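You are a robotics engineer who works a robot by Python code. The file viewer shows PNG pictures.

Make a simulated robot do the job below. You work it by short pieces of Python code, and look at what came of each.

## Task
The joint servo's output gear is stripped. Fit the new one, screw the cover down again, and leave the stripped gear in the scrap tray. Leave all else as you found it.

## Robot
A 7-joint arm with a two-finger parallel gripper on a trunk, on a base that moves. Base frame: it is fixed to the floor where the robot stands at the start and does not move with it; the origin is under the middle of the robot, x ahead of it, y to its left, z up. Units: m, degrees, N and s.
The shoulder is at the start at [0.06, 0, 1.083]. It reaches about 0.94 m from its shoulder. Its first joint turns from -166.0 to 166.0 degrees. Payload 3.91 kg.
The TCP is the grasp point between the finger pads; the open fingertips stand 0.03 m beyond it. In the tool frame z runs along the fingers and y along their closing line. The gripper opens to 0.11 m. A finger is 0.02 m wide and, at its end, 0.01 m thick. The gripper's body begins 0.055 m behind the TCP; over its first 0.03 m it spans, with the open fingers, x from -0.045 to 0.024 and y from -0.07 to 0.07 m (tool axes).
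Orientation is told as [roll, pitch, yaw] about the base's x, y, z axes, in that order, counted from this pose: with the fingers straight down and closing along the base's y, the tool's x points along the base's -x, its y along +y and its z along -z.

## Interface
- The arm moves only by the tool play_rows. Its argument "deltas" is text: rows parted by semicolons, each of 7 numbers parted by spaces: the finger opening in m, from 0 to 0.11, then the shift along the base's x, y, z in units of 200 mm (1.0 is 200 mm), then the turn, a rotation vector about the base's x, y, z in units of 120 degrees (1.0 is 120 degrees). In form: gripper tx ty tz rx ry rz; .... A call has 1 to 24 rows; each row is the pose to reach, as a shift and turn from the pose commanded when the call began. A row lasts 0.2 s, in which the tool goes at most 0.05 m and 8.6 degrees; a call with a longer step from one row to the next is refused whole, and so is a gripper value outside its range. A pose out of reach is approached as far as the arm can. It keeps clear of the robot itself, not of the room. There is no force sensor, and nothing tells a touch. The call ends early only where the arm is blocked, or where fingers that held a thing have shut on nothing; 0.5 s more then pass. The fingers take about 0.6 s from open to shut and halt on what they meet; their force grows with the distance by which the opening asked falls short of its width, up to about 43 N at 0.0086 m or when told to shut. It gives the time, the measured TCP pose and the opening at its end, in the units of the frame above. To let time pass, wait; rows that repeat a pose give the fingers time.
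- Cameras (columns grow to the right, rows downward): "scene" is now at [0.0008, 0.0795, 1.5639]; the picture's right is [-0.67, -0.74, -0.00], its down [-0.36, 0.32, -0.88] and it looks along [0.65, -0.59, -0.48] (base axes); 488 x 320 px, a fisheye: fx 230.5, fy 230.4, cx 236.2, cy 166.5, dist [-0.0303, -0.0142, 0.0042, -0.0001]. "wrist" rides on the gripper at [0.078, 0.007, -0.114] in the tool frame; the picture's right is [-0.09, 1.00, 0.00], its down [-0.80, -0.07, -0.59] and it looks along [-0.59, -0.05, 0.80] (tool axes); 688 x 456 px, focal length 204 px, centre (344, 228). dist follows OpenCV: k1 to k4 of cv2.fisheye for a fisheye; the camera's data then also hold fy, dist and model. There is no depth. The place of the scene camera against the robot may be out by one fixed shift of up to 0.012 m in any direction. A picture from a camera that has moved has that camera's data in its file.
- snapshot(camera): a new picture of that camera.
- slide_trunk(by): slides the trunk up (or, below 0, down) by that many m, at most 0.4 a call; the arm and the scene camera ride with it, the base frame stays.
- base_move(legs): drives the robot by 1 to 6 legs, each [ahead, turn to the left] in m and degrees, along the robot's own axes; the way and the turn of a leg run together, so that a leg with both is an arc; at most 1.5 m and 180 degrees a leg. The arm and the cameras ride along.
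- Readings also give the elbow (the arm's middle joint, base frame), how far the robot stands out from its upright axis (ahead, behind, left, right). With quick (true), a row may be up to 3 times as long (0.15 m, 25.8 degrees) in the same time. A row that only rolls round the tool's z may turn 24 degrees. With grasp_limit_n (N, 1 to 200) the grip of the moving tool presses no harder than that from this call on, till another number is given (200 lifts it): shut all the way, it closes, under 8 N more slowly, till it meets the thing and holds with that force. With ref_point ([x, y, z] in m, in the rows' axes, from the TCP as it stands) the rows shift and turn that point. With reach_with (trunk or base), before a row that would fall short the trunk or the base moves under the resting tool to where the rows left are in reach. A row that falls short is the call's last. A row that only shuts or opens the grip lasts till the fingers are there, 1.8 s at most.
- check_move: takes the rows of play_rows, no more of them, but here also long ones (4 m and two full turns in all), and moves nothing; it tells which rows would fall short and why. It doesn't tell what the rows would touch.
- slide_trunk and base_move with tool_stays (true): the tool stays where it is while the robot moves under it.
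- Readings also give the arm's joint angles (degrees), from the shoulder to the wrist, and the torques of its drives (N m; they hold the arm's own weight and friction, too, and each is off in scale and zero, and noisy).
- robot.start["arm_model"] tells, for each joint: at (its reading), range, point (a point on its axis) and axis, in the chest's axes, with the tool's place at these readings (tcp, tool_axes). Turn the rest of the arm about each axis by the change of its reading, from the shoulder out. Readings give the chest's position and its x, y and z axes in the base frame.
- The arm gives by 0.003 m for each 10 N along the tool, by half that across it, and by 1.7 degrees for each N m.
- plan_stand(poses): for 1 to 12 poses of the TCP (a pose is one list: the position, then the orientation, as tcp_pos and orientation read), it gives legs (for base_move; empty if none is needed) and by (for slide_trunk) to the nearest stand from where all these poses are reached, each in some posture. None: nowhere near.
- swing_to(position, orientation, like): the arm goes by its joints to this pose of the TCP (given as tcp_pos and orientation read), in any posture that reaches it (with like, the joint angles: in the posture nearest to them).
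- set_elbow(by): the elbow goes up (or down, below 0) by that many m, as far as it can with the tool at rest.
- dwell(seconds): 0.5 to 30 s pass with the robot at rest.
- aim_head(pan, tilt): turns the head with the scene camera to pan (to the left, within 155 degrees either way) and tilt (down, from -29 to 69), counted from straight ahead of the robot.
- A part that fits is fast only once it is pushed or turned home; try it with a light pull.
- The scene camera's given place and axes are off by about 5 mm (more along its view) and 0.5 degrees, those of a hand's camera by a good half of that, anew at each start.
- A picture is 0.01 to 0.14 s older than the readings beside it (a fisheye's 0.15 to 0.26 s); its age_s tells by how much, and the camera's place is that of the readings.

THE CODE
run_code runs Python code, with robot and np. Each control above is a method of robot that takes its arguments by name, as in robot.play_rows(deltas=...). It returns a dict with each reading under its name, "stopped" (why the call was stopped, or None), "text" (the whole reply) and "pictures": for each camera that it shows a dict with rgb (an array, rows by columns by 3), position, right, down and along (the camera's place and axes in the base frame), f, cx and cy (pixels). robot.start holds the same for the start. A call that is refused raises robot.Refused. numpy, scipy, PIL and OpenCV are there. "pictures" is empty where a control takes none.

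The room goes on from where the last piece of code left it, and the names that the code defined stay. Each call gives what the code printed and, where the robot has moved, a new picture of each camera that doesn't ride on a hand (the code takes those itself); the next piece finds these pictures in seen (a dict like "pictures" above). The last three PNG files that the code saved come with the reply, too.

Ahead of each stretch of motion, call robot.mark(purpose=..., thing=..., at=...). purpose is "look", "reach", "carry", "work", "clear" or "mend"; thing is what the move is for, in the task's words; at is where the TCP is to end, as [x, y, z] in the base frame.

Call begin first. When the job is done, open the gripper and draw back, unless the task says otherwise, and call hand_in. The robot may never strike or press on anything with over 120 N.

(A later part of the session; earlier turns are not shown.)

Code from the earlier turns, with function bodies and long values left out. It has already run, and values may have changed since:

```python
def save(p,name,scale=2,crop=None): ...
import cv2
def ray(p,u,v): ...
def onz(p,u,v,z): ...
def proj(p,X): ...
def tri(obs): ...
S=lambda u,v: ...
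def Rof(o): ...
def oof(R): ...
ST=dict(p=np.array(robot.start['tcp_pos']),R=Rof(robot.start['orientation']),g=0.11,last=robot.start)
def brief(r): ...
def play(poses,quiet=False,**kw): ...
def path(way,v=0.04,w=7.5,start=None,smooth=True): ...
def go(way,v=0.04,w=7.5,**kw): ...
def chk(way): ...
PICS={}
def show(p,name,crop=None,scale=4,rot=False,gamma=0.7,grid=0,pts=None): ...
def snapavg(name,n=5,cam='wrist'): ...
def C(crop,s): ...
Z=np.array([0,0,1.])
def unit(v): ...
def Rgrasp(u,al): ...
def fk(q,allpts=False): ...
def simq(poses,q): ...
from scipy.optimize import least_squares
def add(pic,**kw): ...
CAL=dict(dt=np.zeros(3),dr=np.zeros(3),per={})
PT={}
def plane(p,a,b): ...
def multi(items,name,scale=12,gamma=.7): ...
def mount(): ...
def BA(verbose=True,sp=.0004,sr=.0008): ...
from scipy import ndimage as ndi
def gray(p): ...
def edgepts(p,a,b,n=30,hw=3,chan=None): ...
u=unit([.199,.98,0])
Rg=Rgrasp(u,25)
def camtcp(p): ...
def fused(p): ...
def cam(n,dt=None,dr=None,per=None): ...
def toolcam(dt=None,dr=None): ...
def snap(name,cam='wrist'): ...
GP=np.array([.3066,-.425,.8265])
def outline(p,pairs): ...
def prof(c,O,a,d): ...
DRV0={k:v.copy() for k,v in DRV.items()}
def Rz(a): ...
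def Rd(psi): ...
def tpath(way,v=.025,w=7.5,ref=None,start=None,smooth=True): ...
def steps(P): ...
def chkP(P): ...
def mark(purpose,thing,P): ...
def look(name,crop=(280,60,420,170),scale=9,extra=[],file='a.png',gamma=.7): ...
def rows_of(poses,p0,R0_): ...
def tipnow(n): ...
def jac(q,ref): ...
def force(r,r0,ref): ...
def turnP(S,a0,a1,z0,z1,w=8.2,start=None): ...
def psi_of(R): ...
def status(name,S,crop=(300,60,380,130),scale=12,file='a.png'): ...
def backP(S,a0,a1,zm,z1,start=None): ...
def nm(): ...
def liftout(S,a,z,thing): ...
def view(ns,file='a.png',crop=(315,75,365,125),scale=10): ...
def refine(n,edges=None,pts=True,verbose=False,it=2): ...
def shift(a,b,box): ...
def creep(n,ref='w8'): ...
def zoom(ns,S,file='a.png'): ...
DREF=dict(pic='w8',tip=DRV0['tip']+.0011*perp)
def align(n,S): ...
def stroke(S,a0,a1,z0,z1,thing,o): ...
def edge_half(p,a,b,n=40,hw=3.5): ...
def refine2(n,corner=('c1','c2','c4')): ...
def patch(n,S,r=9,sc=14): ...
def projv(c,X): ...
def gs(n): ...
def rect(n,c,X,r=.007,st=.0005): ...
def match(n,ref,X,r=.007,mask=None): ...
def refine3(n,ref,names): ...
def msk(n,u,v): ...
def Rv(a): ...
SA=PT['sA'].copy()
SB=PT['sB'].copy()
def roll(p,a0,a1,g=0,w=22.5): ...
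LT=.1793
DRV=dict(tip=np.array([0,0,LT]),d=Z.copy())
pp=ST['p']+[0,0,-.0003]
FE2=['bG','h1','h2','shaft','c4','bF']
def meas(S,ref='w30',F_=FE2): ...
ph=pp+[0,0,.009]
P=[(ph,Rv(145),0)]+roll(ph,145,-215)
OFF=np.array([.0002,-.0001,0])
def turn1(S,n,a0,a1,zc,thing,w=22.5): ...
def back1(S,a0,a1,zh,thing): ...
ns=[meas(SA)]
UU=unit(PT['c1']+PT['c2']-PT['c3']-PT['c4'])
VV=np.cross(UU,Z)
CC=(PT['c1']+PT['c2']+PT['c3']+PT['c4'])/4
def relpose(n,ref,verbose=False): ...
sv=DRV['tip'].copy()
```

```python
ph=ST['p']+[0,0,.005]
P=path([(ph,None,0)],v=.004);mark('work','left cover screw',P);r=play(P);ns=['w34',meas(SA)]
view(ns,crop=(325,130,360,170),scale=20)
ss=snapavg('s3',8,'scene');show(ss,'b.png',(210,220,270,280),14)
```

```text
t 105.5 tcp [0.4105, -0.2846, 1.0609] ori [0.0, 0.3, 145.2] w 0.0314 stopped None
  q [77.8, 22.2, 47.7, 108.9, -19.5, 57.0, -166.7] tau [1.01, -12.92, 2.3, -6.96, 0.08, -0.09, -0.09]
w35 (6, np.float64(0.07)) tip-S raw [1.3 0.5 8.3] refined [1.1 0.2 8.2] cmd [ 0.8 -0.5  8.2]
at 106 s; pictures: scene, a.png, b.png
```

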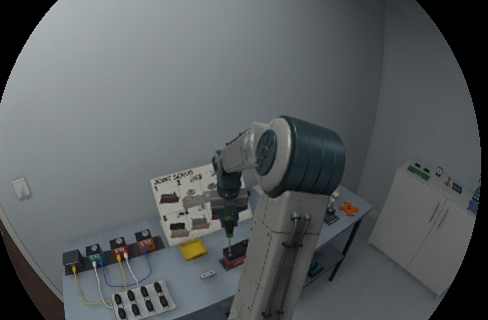

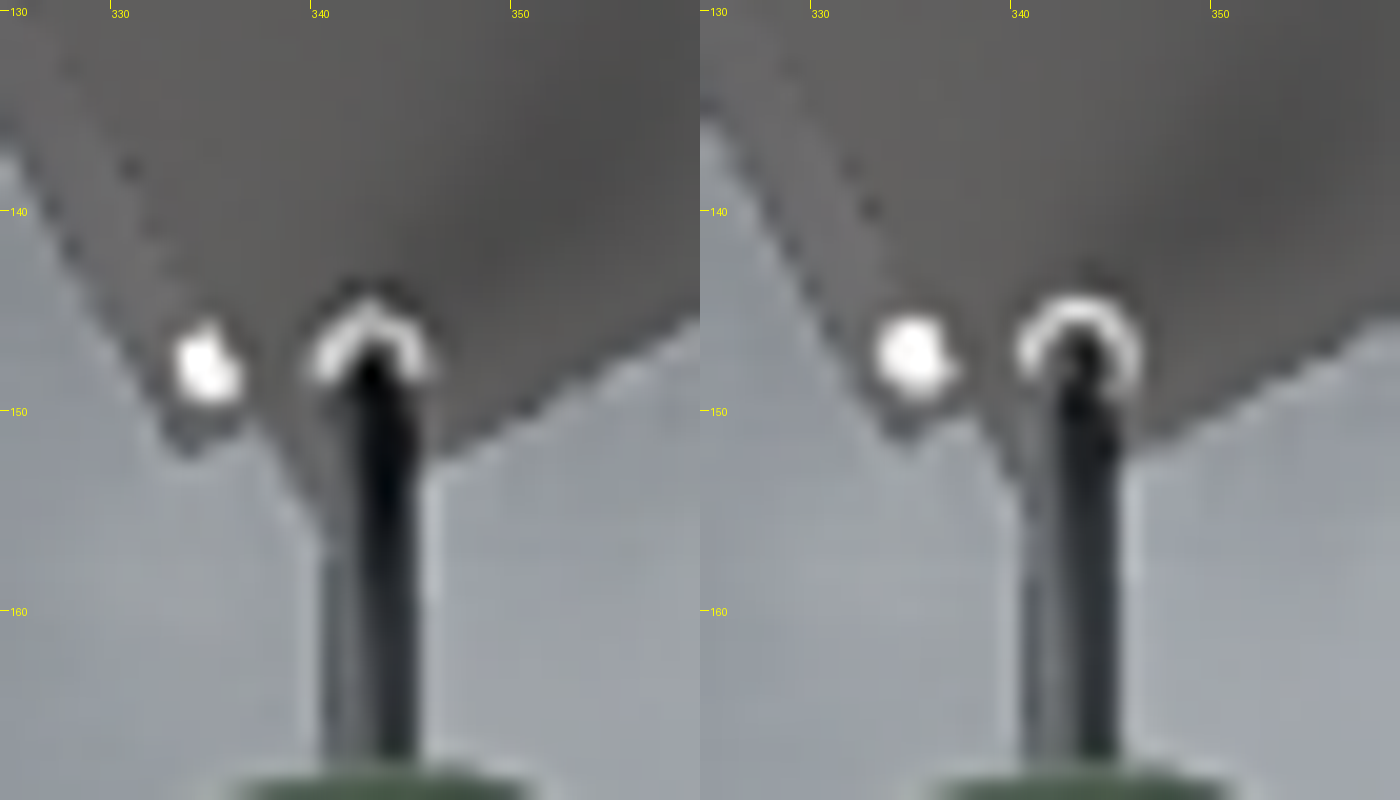

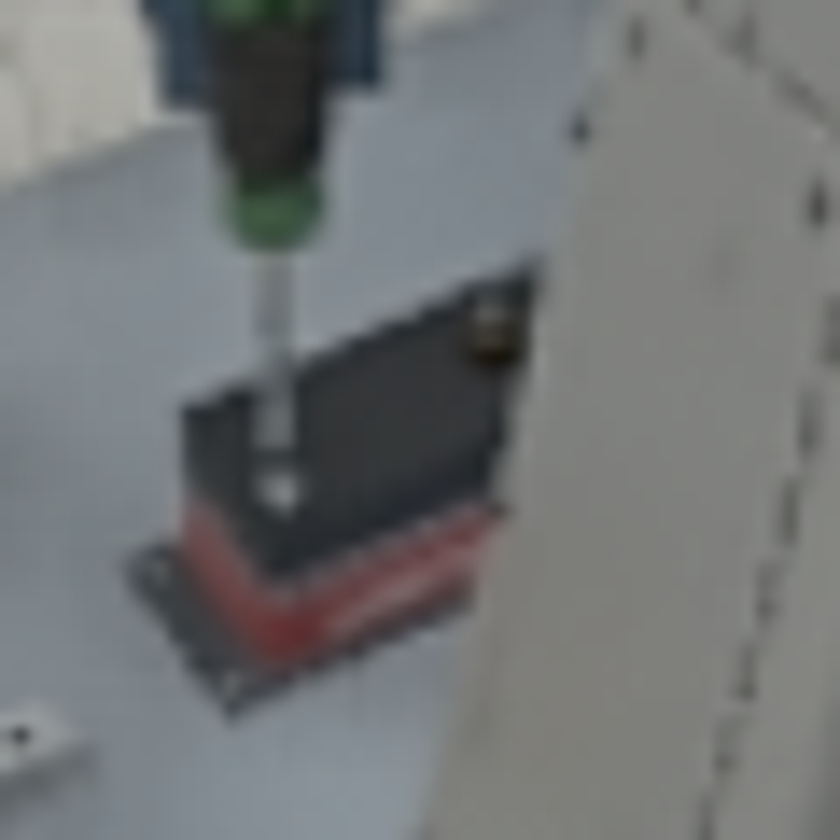

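```python
OFF=np.array([-.0002,-.0003,0])
ph=SA+OFF+[0,0,.0095+LT];pd=SA+OFF+[0,0,.002+LT]
P=roll(ph,145,-45);P=[(ph,Rv(145),0)]+P+[(pd+[0,0,.003],Rv(-45),0),(pd,Rv(-45),0)];mark('work','left cover screw',P);r=play(P)
n=nm();status(n,SA);ns=[n]
r=play(roll(pd,-45,145));ns+=[meas(SA)];relpose(ns[-1],'w32');print(shift('w32',ns[-1],(325,200,362,225)))
view(ns,crop=(325,130,360,170),scale=20)
```

```text
t 108.4 tcp [0.4121, -0.2855, 1.0567] ori [-0.1, -0.3, -44.9] w 0.0314 stopped None
  q [49.1, 17.1, 11.9, 109.1, -4.5, 54.1, 9.8] tau [0.33, -12.08, 0.25, -5.21, 0.11, -0.1, -0.03]
w36 tip-S mm [0.2 1.1 3.5] rot err [-0.18 -0.12  0.08]
t 110.9 tcp [0.4121, -0.2857, 1.0568] ori [-0.1, 0.1, 145.0] w 0.0314 stopped None
  q [79.5, 23.6, 50.2, 109.0, -21.5, 57.2, -164.9] tau [1.01, -11.05, 1.93, -5.08, -0.17, -0.36, -0.1]
w37 (6, np.float64(0.06)) tip-S raw [1.  0.6 4.6] refined [ 0.5 -0.2  4.2] cmd [ 0.5 -1.   2. ]
w37 vs w32 172 res 0.072 tip moved mm [ 0.44 -0.19  0.17]
[-0.04 -0.07]
at 111 s; pictures: scene, a.png
```

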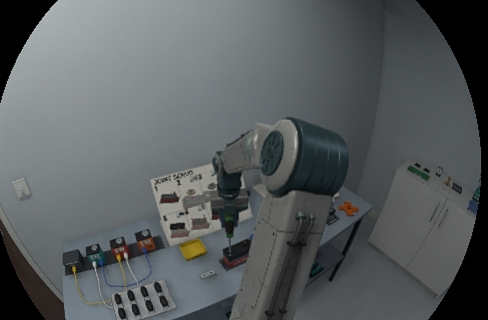

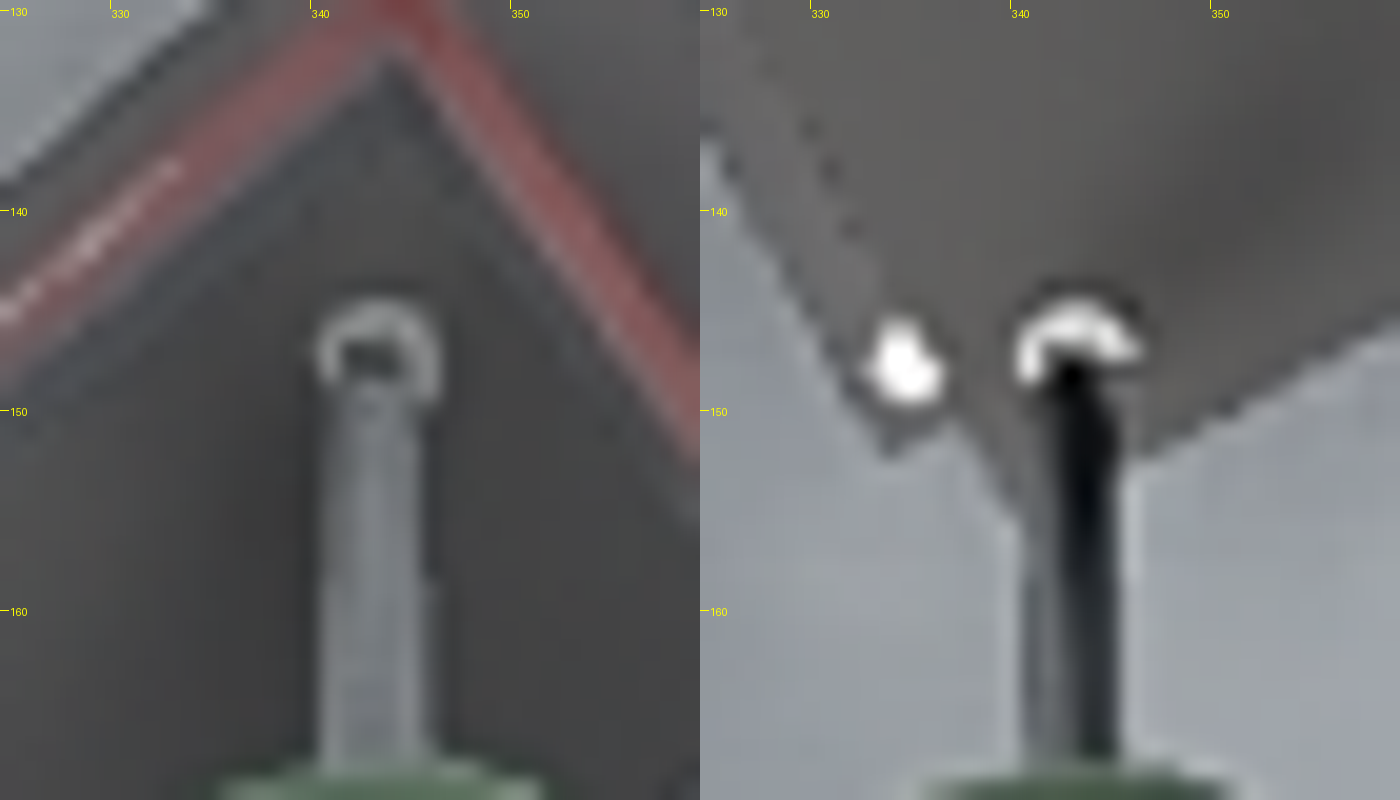

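```python
up=np.array([0,0,LT])
P=path([(SA+OFF+up+[0,0,.028],Rv(140),0),(SB+OFF+up+[0,0,.028],Rv(110),0),(SB+OFF+up+[0,0,.007],Rv(103),0)],v=.03,w=8.3)
P=P+roll(P[-1][0],103,-218);print(steps(P))
mark('reach','right cover screw',P);r=play(P);ns=[meas(SB)]
look(nm(),(220,80,420,220),7)
```

```text
(23, np.float64(0.026166101721022496), 21.401576353804913)
t 116.1 tcp [0.4208, -0.3893, 1.0601] ori [-0.1, 0.1, 142.1] w 0.0314 stopped None
  q [23.4, 30.6, -33.4, 92.3, 18.5, 62.7, 156.2] tau [0.07, -16.83, -2.61, -6.99, -0.01, -0.24, -0.02]
w38 (6, np.float64(0.26)) tip-S raw [1.5 0.1 7.1] refined [0.  1.  7.4] cmd [ 0.5 -1.1  7. ]
at 116 s; pictures: scene, a.png
```

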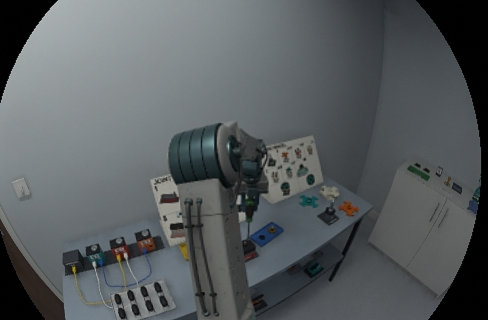

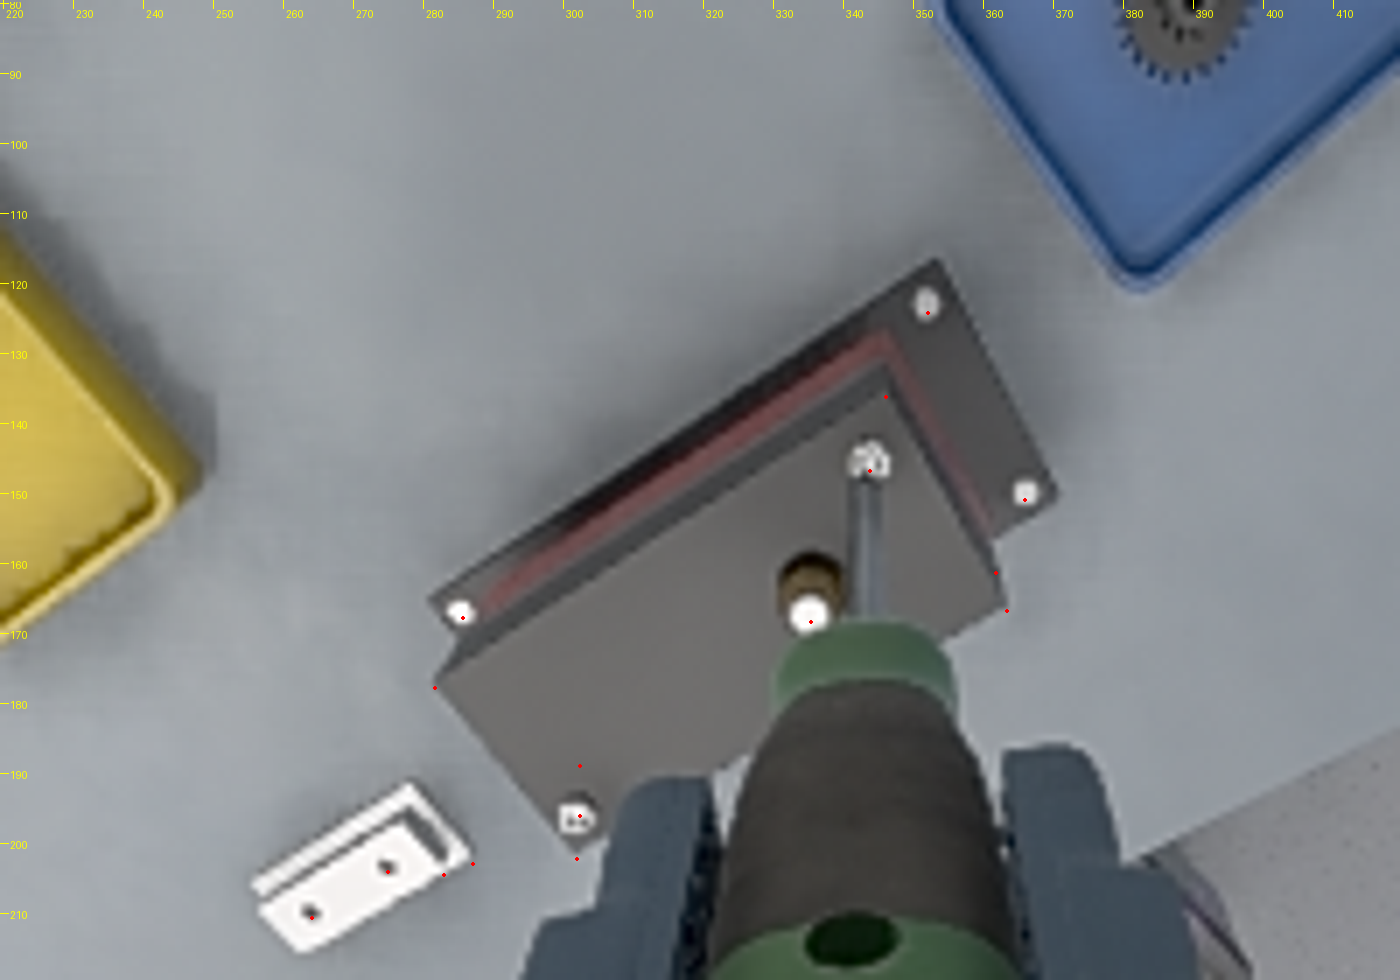

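```python
U_=C((220,80),7)
add('w38',bF=U_(927,303),bR=U_(1026,492),bG=U_(460,612),sB=U_(869,460),shaft=U_(809,614),h1=U_(387,867),h2=U_(311,913),c4=U_(1008,604),c1=U_(578,852))
BA(['sA','sB','shaft'],sp=.0005,sr=.001);SA=PT['sA'].copy();SB=PT['sB'].copy()
FB=['bF','bR','bG','h1','h2','c2']
OFF=np.array([.0002,-.001,0]);print(1e3*(tipnow('w38')-SB))
def measB(): return meas(SB,'w38',FB)
def seated(n,S): return np.linalg.norm((tipnow(n)-S)[:2])<.0018
T='right cover screw'
r=turn1(SB,'w38',-218,142,-.0022,T);EB=[measB()];ns=[EB[-1]]
if seated(EB[-1],SB) and not r['stopped']:
    back1(SB,142,-218,.007,T);n=measB();r=turn1(SB,n,-218,142,-.0012,T);EB+=[measB()];relpose(EB[-1],EB[-2]);ns+=[n,EB[-1]]
view(ns,crop=(330,130,360,165),scale=17)
```

```text
dt [ 0.0005  0.0009 -0.0021] [0.0002 0.0002 0.0004] dr deg [ 0.2178 -0.1549  0.3117] [0.0516 0.048  0.0703] rms 0.18971102083536992 [(('w6', 'c2'), array([-1. ,  0.2]))]
sA [ 0.4111 -0.2862  0.8732] [0.0003 0.0003 0.0004]
sB [ 0.4212 -0.3897  0.8732] [0.0003 0.0003 0.0004]
shaft [ 0.4106 -0.3631  0.8882] [0.0003 0.0003 0.0004]
[0.3025 1.1204 7.3483]
t 120.6 tcp [0.4194, -0.3892, 1.0541] ori [0.1, 0.4, 142.2] w 0.0314 stopped None
  q [80.0, 35.1, 47.4, 92.9, -28.1, 64.3, -167.5] tau [0.76, -13.75, 2.96, -4.84, -0.03, -0.27, -0.12]
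w40 (6, np.float64(0.06)) tip-S raw [-0.1 -0.3  0.9] refined [ 0.4 -0.   1.1] cmd [ 0.4 -1.8 -2.2]
t 124.7 tcp [0.422, -0.39, 1.059] ori [0.0, 0.1, 142.3] w 0.0314 stopped None
  q [25.3, 30.1, -30.5, 92.1, 16.8, 62.2, 157.4] tau [0.91, -17.94, -2.5, -7.37, -0.03, -0.07, -0.01]
w41 (6, np.float64(0.08)) tip-S raw [ 1.6 -0.4  6.8] refined [1.1 0.2 6.7] cmd [ 0.9 -1.8  7. ]
t 129.1 tcp [0.4198, -0.3904, 1.0546] ori [0.1, 0.1, 141.8] w 0.0314 stopped None
  q [79.8, 35.2, 47.4, 92.4, -28.1, 64.8, -167.3] tau [0.97, -14.06, 2.66, -4.56, -0.11, -0.4, -0.01]
w42 (6, np.float64(0.09)) tip-S raw [ 0.1 -1.1  2.2] refined [ 0.6 -0.1  2.4] cmd [ 0.4 -1.8 -1.2]
w42 vs w40 146 res 0.09 tip moved mm [-0.06 -0.09  0.81]
at 129 s; pictures: scene, a.png
```

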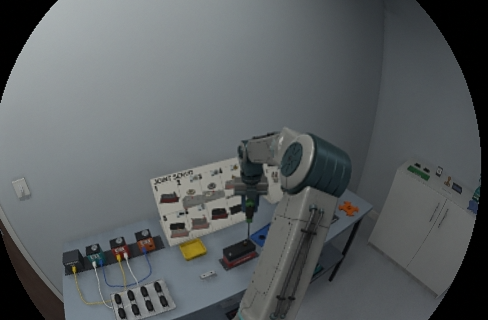

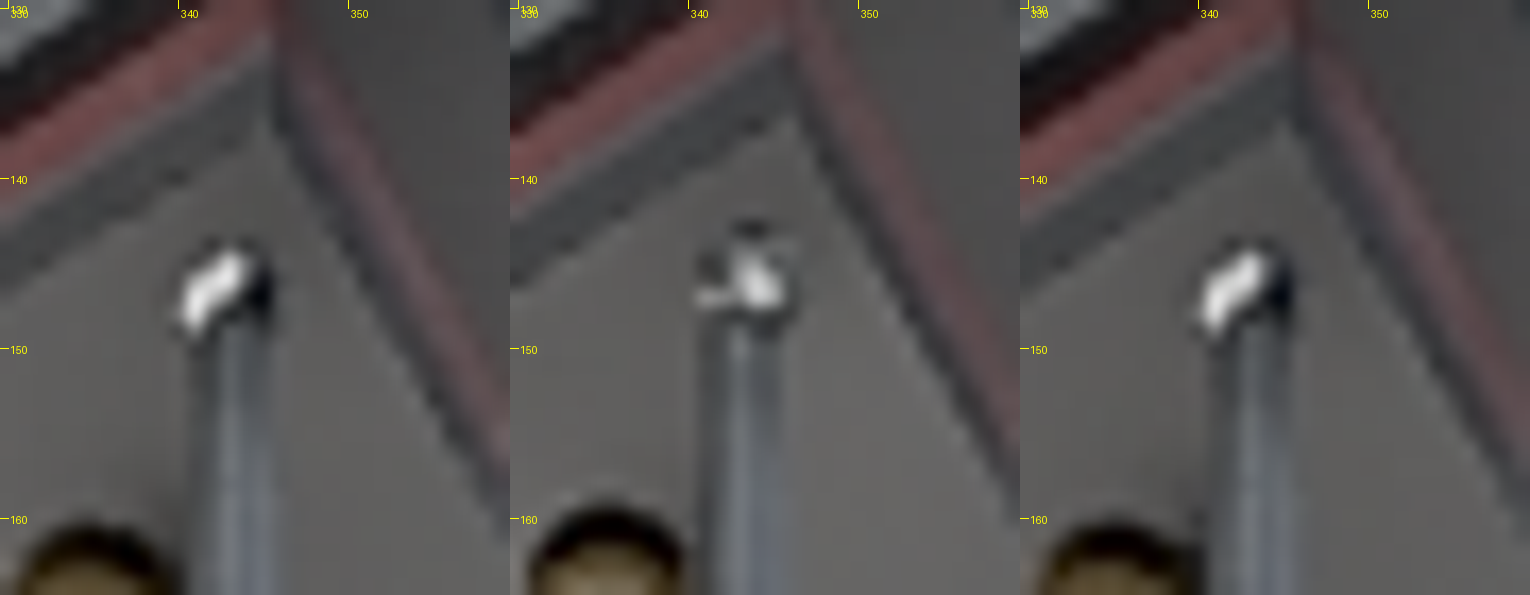

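```python
ns=[]
for zc in(0.0,.0008,.0016):
    back1(SB,142,-218,zc+.008,T);n=measB();r=turn1(SB,n,-218,142,zc,T);EB+=[measB()];d=relpose(EB[-1],EB[-2]);ns+=[EB[-1]]
    if not seated(EB[-1],SB) or r['stopped'] or d[2]<.0006: break
view(ns,crop=(330,130,360,165),scale=17);print(shift('w32',ns[-1],(325,200,362,225)))
```

```text
t 133.2 tcp [0.4224, -0.3914, 1.0613] ori [0.2, 0.1, 141.9] w 0.0314 stopped None
  q [26.2, 29.9, -29.4, 91.9, 16.0, 62.3, 158.2] tau [0.6, -17.77, -2.53, -7.25, -0.07, -0.07, -0.06]
w43 (6, np.float64(0.11)) tip-S raw [ 0.8 -1.6  8.1] refined [ 0.7 -0.9  8.3] cmd [ 0.9 -1.8  8. ]
t 137.5 tcp [0.4201, -0.3886, 1.0548] ori [0.3, 0.3, 141.8] w 0.0314 stopped None
  q [80.7, 35.5, 49.0, 92.8, -29.4, 64.9, -166.1] tau [1.08, -13.99, 2.84, -4.26, 0.02, -0.36, -0.06]
w44 (6, np.float64(0.05)) tip-S raw [-0.2 -0.1  3.1] refined [ 0.6 -0.2  3.1] cmd [ 0.6 -1.4 -0. ]
w44 vs w42 163 res 0.073 tip moved mm [-0.04  0.11  0.85]
t 141.5 tcp [0.4223, -0.3906, 1.0619] ori [-0.1, 0.1, 142.4] w 0.0314 stopped None
  q [26.4, 29.8, -29.0, 92.0, 15.9, 62.3, 158.0] tau [1.23, -17.18, -2.02, -6.93, -0.04, -0.23, -0.12]
w45 (6, np.float64(0.04)) tip-S raw [ 2.1 -0.4  9. ] refined [1.6 0.3 8.8] cmd [ 0.9 -1.8  8.8]
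t 145.9 tcp [0.4213, -0.3881, 1.0554] ori [0.2, 0.3, 142.0] w 0.0314 stopped None
  q [81.4, 36.0, 50.2, 92.7, -30.0, 65.4, -165.8] tau [1.04, -14.34, 3.12, -4.88, -0.06, -0.19, 0.0]
w46 (6, np.float64(0.07)) tip-S raw [1.5 0.4 3.3] refined [ 0.6 -0.1  3.8] cmd [ 0.2 -1.9  0.8]
w46 vs w44 148 res 0.045 tip moved mm [-0.05 -0.03  0.85]
t 150.1 tcp [0.4204, -0.3887, 1.0627] ori [-0.1, 0.2, 142.2] w 0.0314 stopped None
  q [28.3, 29.0, -26.3, 92.1, 14.3, 62.0, 159.4] tau [0.7, -17.71, -2.4, -6.9, -0.09, -0.11, -0.03]
w47 (6, np.float64(0.03)) tip-S raw [ 1.3 -0.1  9.9] refined [ 1.3  0.4 10.1] cmd [ 0.9 -1.8  9.6]
t 154.5 tcp [0.4219, -0.3899, 1.0583] ori [0.2, 0.0, 141.9] w 0.0314 stopped None
  q [82.4, 37.1, 52.2, 92.3, -31.6, 66.5, -164.6] tau [0.91, -13.82, 3.26, -4.53, 0.03, -0.46, -0.06]
w48 (6, np.float64(0.07)) tip-S raw [ 0.6 -0.4  5.6] refined [ 0.5 -0.3  5.1] cmd [ 0.3 -1.9  1.6]
w48 vs w46 162 res 0.061 tip moved mm [-0.07 -0.04  0.88]
[ 0.03 -0.47]
at 154 s; pictures: scene, a.png
```

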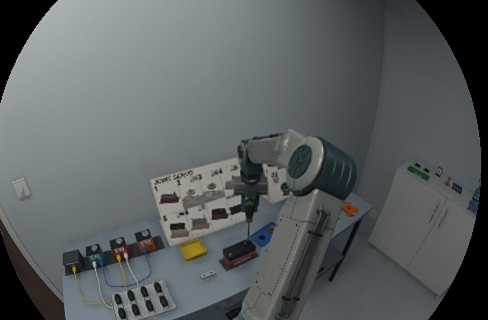

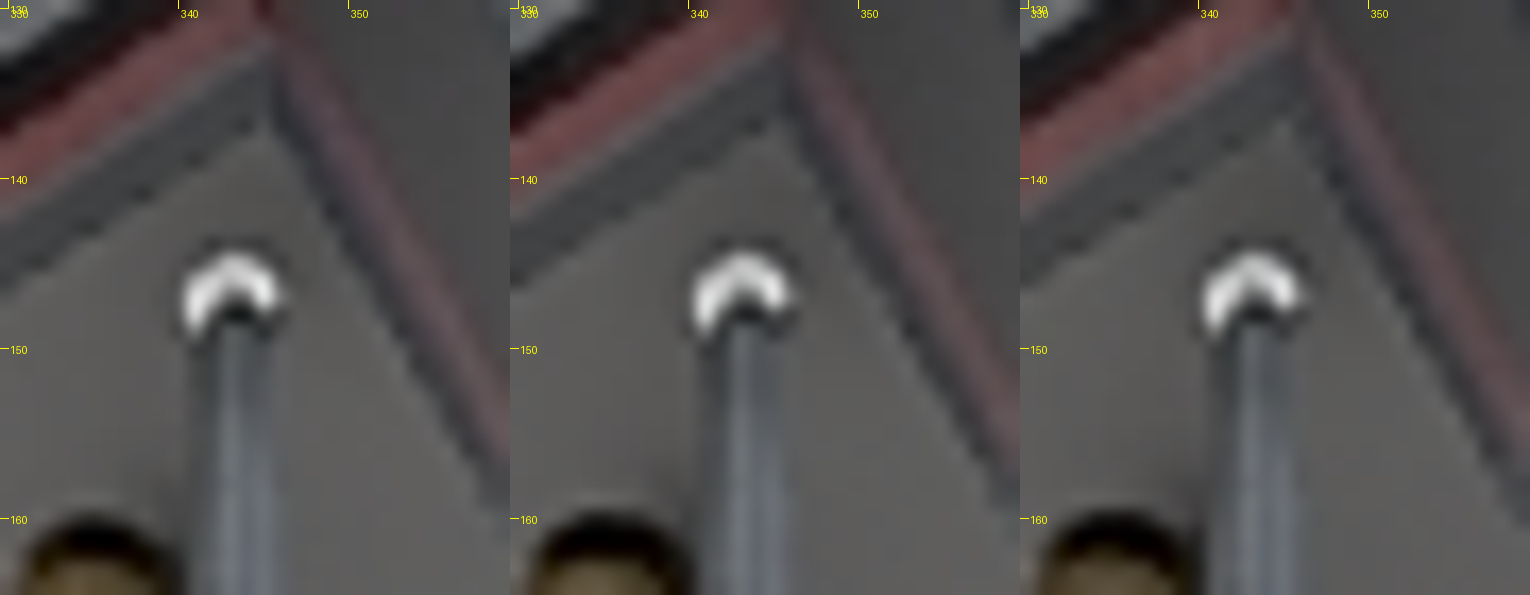

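```python
pa=ST['p'].copy();ph=pa+[0,0,.0085];pd=pa+[0,0,.0008]
P=[(ph,Rv(142),0)]+roll(ph,142,-80)+[(pd+[0,0,.004],Rv(-80),0),(pd,Rv(-80),0)];mark('work',T,P);r=play(P)
n=nm();status(n,SB);ns=[n]
r=play(roll(pd,-80,142));EB+=[measB()];relpose(EB[-1],EB[-2]);ns+=[EB[-1]];print(shift('w32',ns[-1],(325,200,362,225)))
view(ns,crop=(325,130,360,170),scale=20)
```

```text
t 157.5 tcp [0.4203, -0.3907, 1.0584] ori [0.3, -0.3, -79.8] w 0.0314 stopped None
  q [49.4, 27.2, 2.8, 92.5, -1.4, 59.9, 33.6] tau [1.35, -14.66, -0.14, -4.62, 0.1, 0.18, -0.13]
w49 tip-S mm [ 0.  -0.3  5.4] rot err [-0.29 -0.32  0.21]
t 160.1 tcp [0.4202, -0.3889, 1.0572] ori [0.1, 0.2, 141.9] w 0.0314 stopped None
  q [82.7, 36.8, 52.4, 92.5, -31.4, 66.2, -164.8] tau [0.99, -14.98, 3.41, -4.85, -0.07, -0.31, -0.09]
w50 (6, np.float64(0.05)) tip-S raw [-0.2  0.2  5. ] refined [0.6 0.1 4.9] cmd [ 0.3 -1.9  2.4]
w50 vs w48 174 res 0.064 tip moved mm [-0.02  0.14  0.1 ]
[-0.05 -0.51]
at 160 s; pictures: scene, a.png
```

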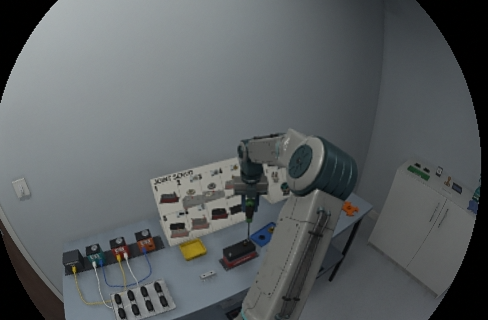

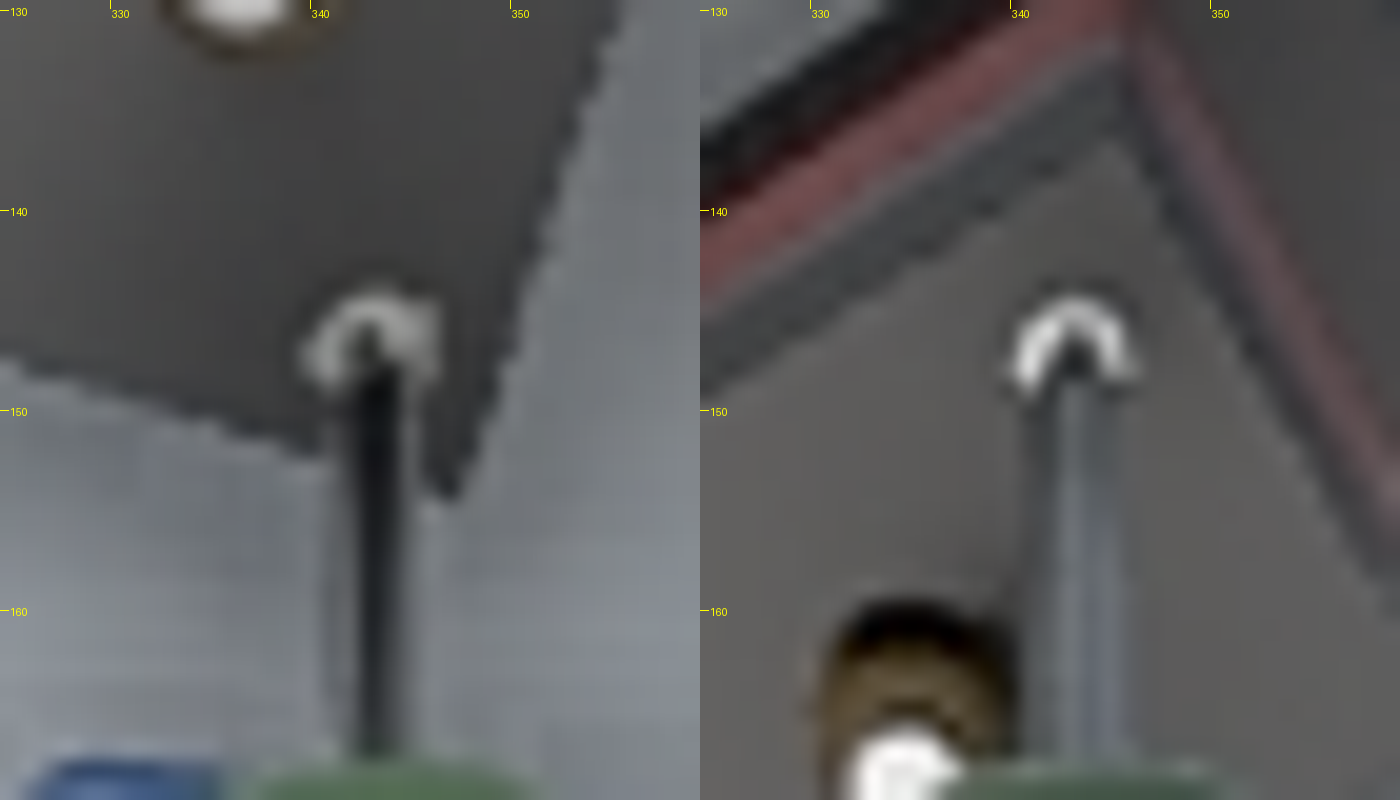

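```python
tc=toolcam()
def bands(n):
    r=np.asarray(PICS[n]['rgb'],float);g=ndi.gaussian_filter((r[...,1]-(r[...,0]+r[...,2])/2)/(r.mean(2)+15),.5)
    def cross(col,v0,v1,sg):
        pr=g[v0:v1,col[0]:col[1]].mean(1);d=sg*np.diff(pr);i=np.argmax(d);w_=np.clip(d[max(i-2,0):i+3],0,None);return v0+.5+max(i-2,0)+w_@np.arange(len(w_))/w_.sum()
    return cross((341,346),155,185,-1),cross((349,353),200,235,1)
def surf(uv,tip,d,r):
    o,ry=ray(tc,*uv);w_=o-tip;a=ry-d*(ry@d);b=w_-d*(w_@d);t=(-(a@b)-np.sqrt((a@b)**2-(a@a)*(b@b-r*r)))/(a@a);return (tip-(o+t*ry))@d
b8=bands('w8');SN=surf((343,b8[0]),DREF['tip'],DRV0['d'],.0118);SBt=surf((350.5,b8[1]),DREF['tip'],DRV0['d'],.0159);print(b8,SN,SBt)
def inhand(n,tip):
    b=bands(n);D_=lambda t:np.array([np.sin(t),0,np.cos(t)]);t0=np.arctan2(tip[0],tip[2]-.005)
    from scipy.optimize import brentq
    out=[np.degrees(brentq(lambda t:surf(uv,tip,D_(t),r)-s,t0-.1,t0+.1)) for uv,r,s in(((343,b[0]),.0118,SN),((350.5,b[1]),.0159,SBt))]
    t=np.radians(out[1]);print(n,np.round(b,2),'angles',np.round(out,2),'tip',tip,'axis offset at TCP',round(tip[0]*np.cos(t)-tip[2]*np.sin(t),4));return D_(t)
inhand('w27',np.array([.0618,.0003,.1691]));inhand('w32',DRV['tip']);inhand('w50',DRV['tip']+[-.0003,0,.0003])
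cT=np.array([0,0,.007]);cW=ST['p']+ST['R']@cT
DRVc=dict(DRV);DRV=dict(tip=DRV['tip'],d=np.array([np.sin(np.radians(20)),0,np.cos(np.radians(20))]))
PP=tpath([(cW+[0,0,.0003],Rd(142),0)],w=3,ref=cT);print(steps(PP));chkP(PP)
mark('work','screwdriver (slant the hand to lay it down)',PP);r=play(PP,grasp_limit_n=5)
n=nm();look(n,(250,60,460,260),6);refine3(n,'w38',FB);c=cam(n);tt=c['R'].T@(SB+[.0005,0,.0044]-c['t']);DRV=dict(tip=tt,d=inhand(n,tt))
```

```text
(np.float64(165.00760207185027), np.float64(222.8602736026436)) 0.12741434509446356 0.1864807101299152
w27 [161.08 220.02] angles [21.66 21.85] tip [0.0618 0.0003 0.1691] axis offset at TCP -0.0056
w32 [176.98 210.82] angles [1.19 1.22] tip [0.001  0.0002 0.1793] axis offset at TCP -0.0028
w50 [176.84 210.02] angles [1.05 1.01] tip [0.0007 0.0002 0.1796] axis offset at TCP -0.0025
(8, np.float64(0.00035712877711419815), 2.919923098956937)
every row is in reach
t 162.1 tcp [0.4222, -0.3924, 1.0552] ori [0.0, -19.9, 142.1] w 0.0317 stopped None
  q [72.8, 46.9, 47.6, 75.1, -29.8, 91.8, -167.2] tau [0.39, -19.99, 3.88, -5.47, -0.01, 0.2, -0.02]
w51 [162.88 221.19] angles [20.62 20.6 ] tip [0.0588 0.0007 0.1674] axis offset at TCP -0.0038
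at 162 s; pictures: scene, a.png
```

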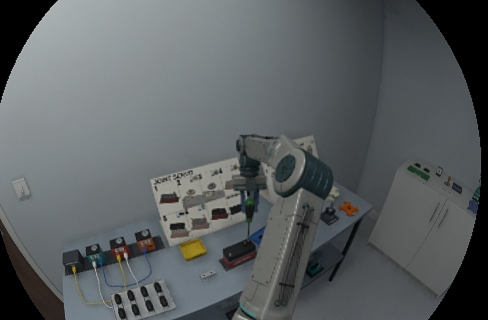

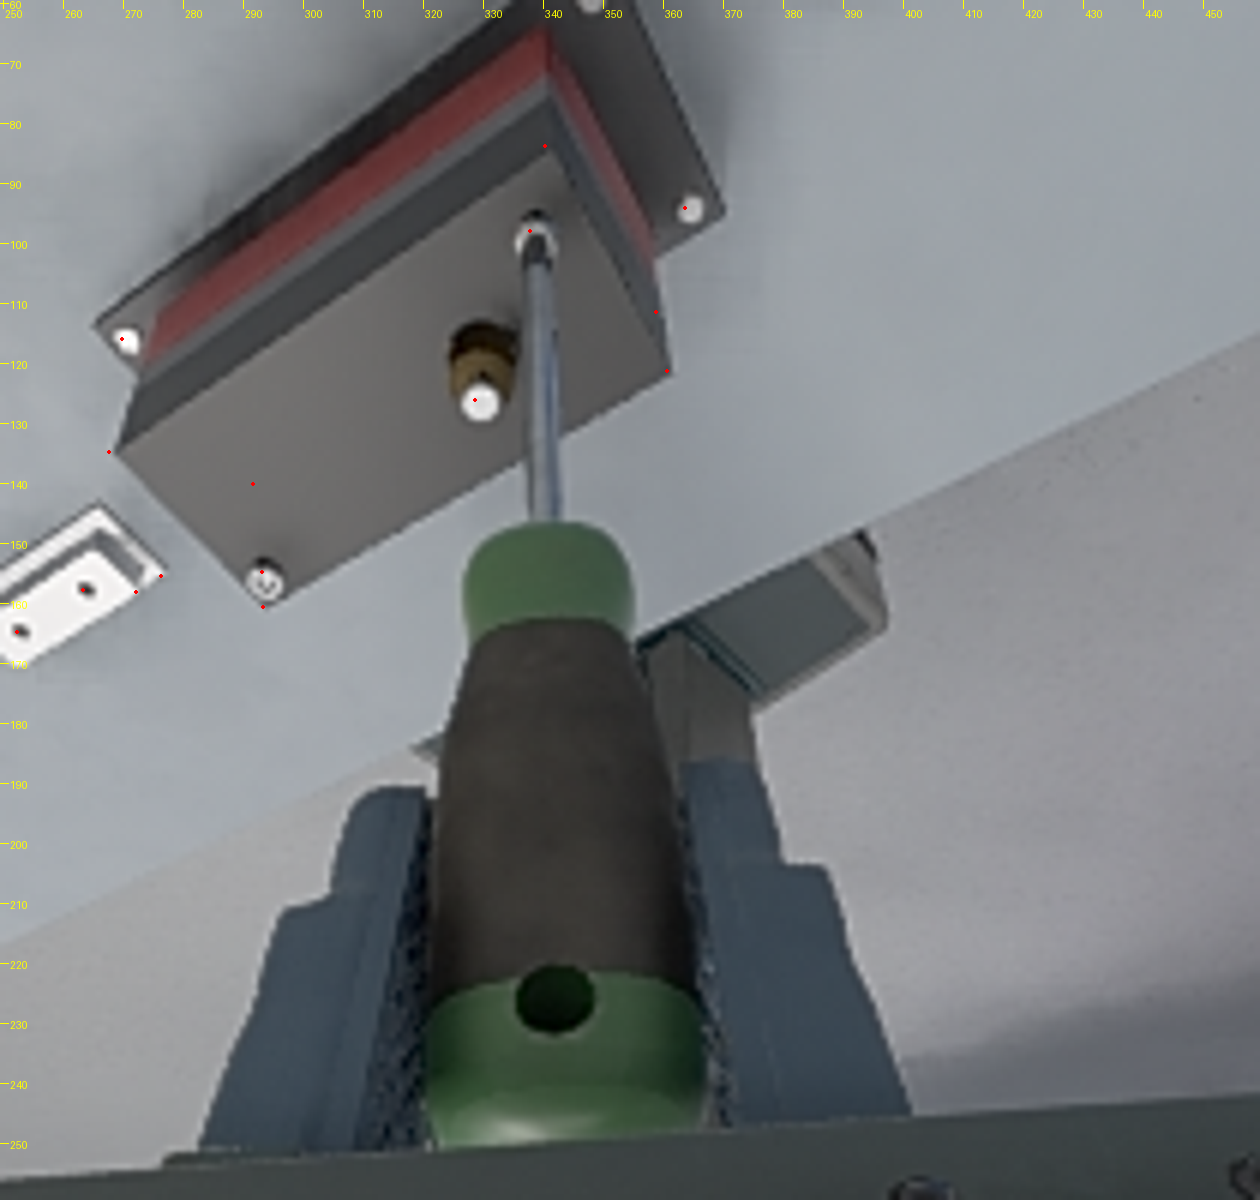

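```python
def laydown_paths(a0):
    p0=ST['p'].copy()
    P=[(p0,ST['R'],0)]+path([(p0+[0,0,.03],None,0),([.385,-.395,1.085],Rv(a0+np.sign(-95-a0)*12),0)],v=.025,w=8)
    P+=roll(P[-1][0],a0+np.sign(-95-a0)*12,-95)
    P2=path([([.325,-.415,.96],Rgrasp(u,48),0),(GP+[0,0,.03],Rg,0),(GP+[0,0,.008],Rg,0)],v=.03,start=P[-1])
    return P,P2
P,P2=laydown_paths(142);print(steps(P+P2));print(np.array([p+R@DRV['tip'] for p,R,g in P+P2]).round(3))
mark('carry','screwdriver back to its place',P2);r=play(P,grasp_limit_n=200);chkP(P2)
```

```text
(30, np.float64(0.02741889591092333), 22.501657381336905)
[[ 0.421 -0.392  0.877]
 [ 0.421 -0.392  0.888]
 [ 0.421 -0.393  0.907]
 [ 0.423 -0.406  0.908]
 [ 0.423 -0.421  0.911]
 [ 0.423 -0.435  0.916]
 [ 0.422 -0.441  0.918]
 [ 0.413 -0.447  0.918]
 [ 0.391 -0.454  0.918]
 [ 0.368 -0.451  0.918]
 [ 0.348 -0.44   0.918]
 [ 0.333 -0.423  0.918]
 [ 0.326 -0.401  0.918]
 [ 0.329 -0.378  0.918]
 [ 0.34  -0.358  0.918]
 [ 0.357 -0.343  0.918]
 [ 0.379 -0.336  0.918]
 [ 0.391 -0.336  0.918]
 [ 0.388 -0.328  0.911]
 [ 0.382 -0.313  0.9  ]
 [ 0.377 -0.299  0.892]
 [ 0.371 -0.287  0.885]
 [ 0.366 -0.276  0.88 ]
 [ 0.361 -0.267  0.876]
 [ 0.356 -0.261  0.872]
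 [ 0.352 -0.256  0.862]
 [ 0.349 -0.253  0.853]
 [ 0.345 -0.252  0.844]
 [ 0.342 -0.252  0.827]
 [ 0.342 -0.252  0.817]]
t 166.2 tcp [0.3859, -0.3936, 1.0846] ori [0.2, -0.1, -94.9] w 0.0314 stopped None
  q [53.7, 22.9, 4.2, 94.7, -1.7, 62.3, 45.9] tau [0.62, -16.39, -0.01, -7.52, -0.06, -0.02, -0.05]
every row is in reach
at 166 s; pictures: scene
```

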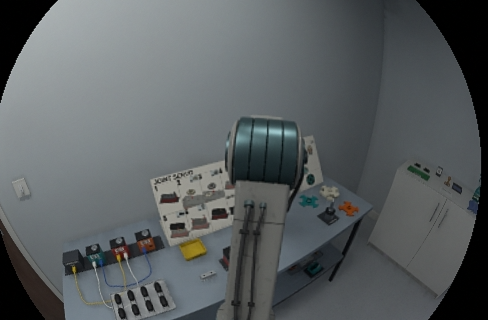

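```python
PD=GP+[0,0,-.0012]
P3=P2+[(PD+[0,0,.003],Rg,0),(PD,Rg,0)];mark('carry','screwdriver back to its place',P3);r=play(P3)
n=nm();look(n,(290,10,560,260),5);print(n,tipnow(n),cam(n)['t']);inhand(n,DRV['tip'])
```

```text
t 169.2 tcp [0.3057, -0.424, 0.8246] ori [0.0, 65.1, -101.6] w 0.0313 stopped None
  q [76.2, 75.5, 10.1, 62.6, 20.6, 100.2, 25.6] tau [0.82, -24.72, 1.54, -4.74, 0.54, 0.9, -0.14]
w52 [ 0.3418 -0.2506  0.8079] [ 0.306  -0.4236  0.825 ]
w52 [162.9  221.03] angles [20.63 20.55] tip [0.0588 0.0007 0.1674] axis offset at TCP -0.0037
at 169 s; pictures: scene, a.png
```

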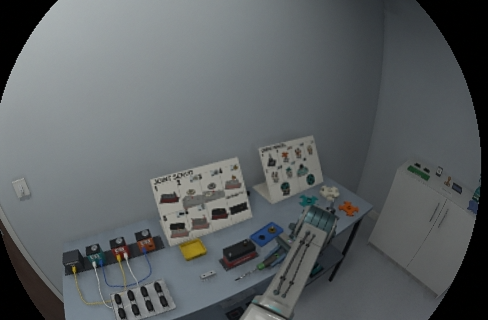

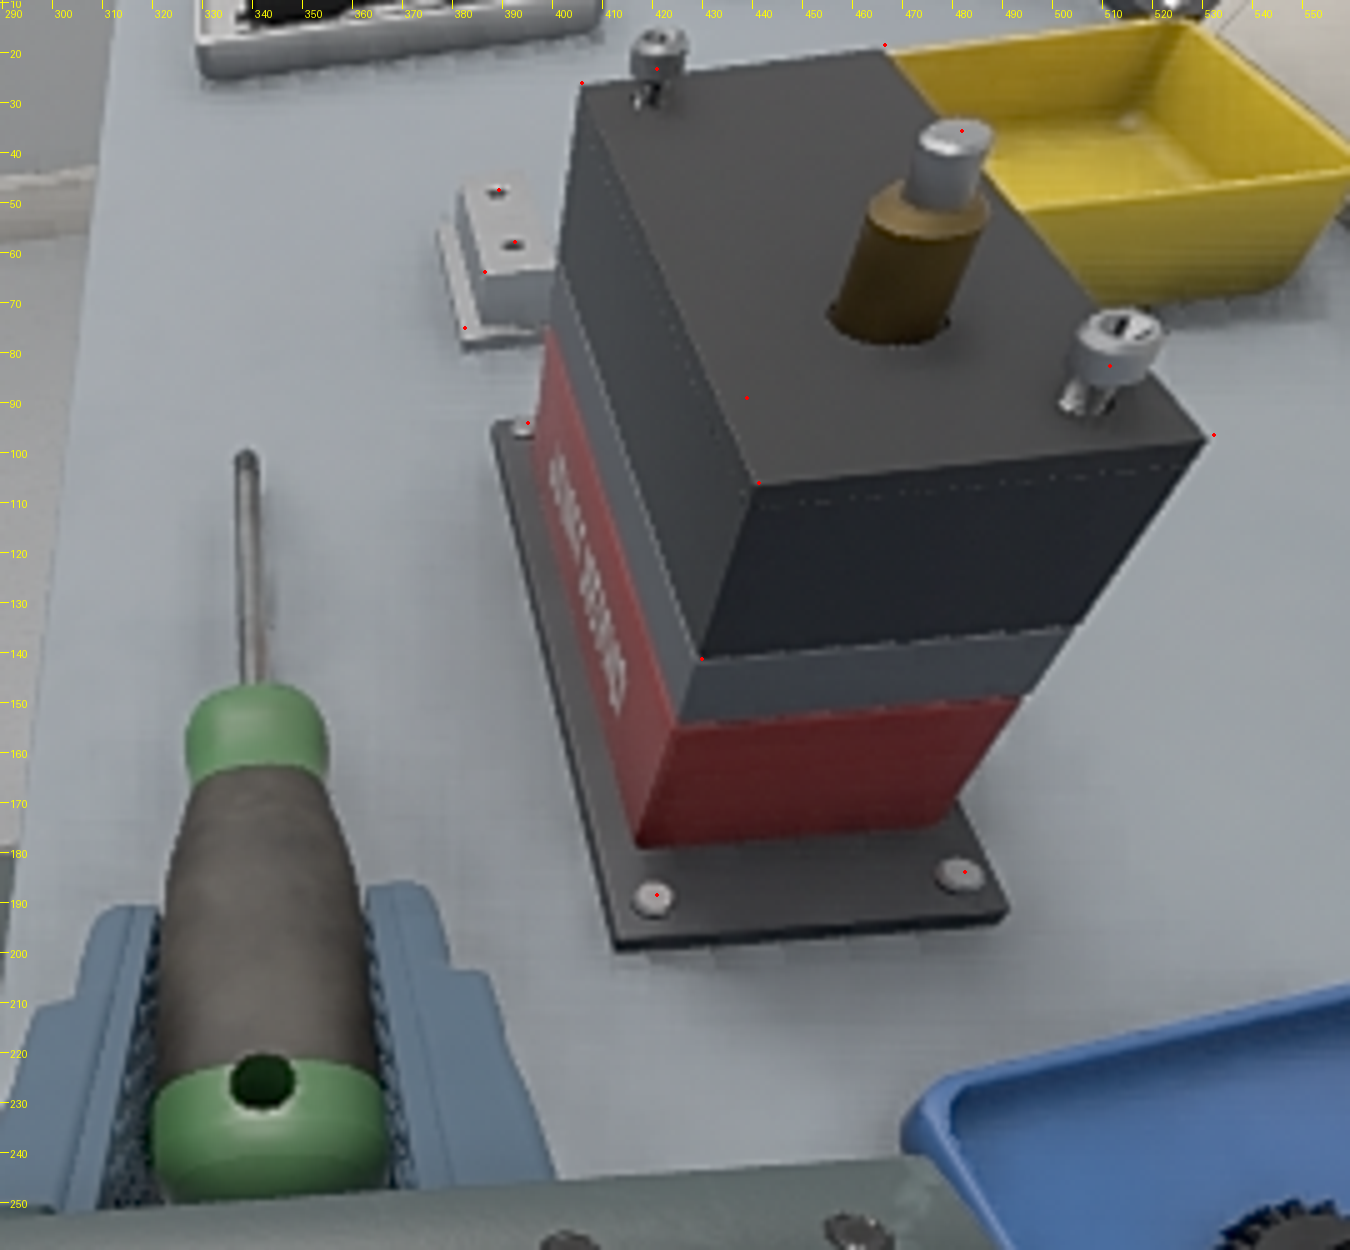

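```python
CC=(PT['c1']+PT['c2']+PT['c3']+PT['c4'])/4;UU=unit((PT['c1']+PT['c2']-PT['c3']-PT['c4'])*[1,1,0]);VV=np.cross(UU,Z)
YS=np.degrees(np.arctan2(VV[1],VV[0]));print(CC,YS,unit(PT['bL']+PT['bG']-PT['bR']-PT['bF']))
P=[(PD,Rg,.042)]+path([(PD+[0,0,.045],Rg,.06)],v=.025)
mark('clear','screwdriver',P);r=play(P)
n=nm();look(n,(290,60,530,260),5,file='b.png');print(n);DPIC=n
OFF=np.array([0,-.001,0]);RC=Rv(YS-90)
P=path([([.335,-.40,.935],Rgrasp(u,50),.075),(np.r_[CC[:2],.935]+OFF,Rgrasp(u,84),.075),(np.r_[CC[:2],.912]+OFF,RC,.075)],v=.03)
mark('reach','cover',P);r=play(P)
n=nm();look(n,(200,10,500,260),5);print(n,cam(n)['t'])
```

```text
[ 0.416  -0.3381  0.8696] -12.121756070929921 [0.211  0.9775 0.0008]
t 170.9 tcp [0.3086, -0.4239, 0.8707] ori [0.0, 65.0, -101.6] w 0.0605 stopped None
  q [76.3, 69.9, 10.4, 66.1, 21.6, 101.8, 26.9] tau [0.65, -23.45, 1.56, -5.02, 0.54, 0.77, -0.06]
w53
t 173.4 tcp [0.4167, -0.3392, 0.9136] ori [0.3, 0.3, -102.0] w 0.0755 stopped None
  q [42.3, 34.7, -1.8, 107.6, 2.4, 37.6, 56.4] tau [0.56, -18.52, -0.27, -5.27, 0.09, -0.02, -0.07]
w54 [ 0.416  -0.339   0.9129]
at 173 s; pictures: scene, b.png, a.png
```

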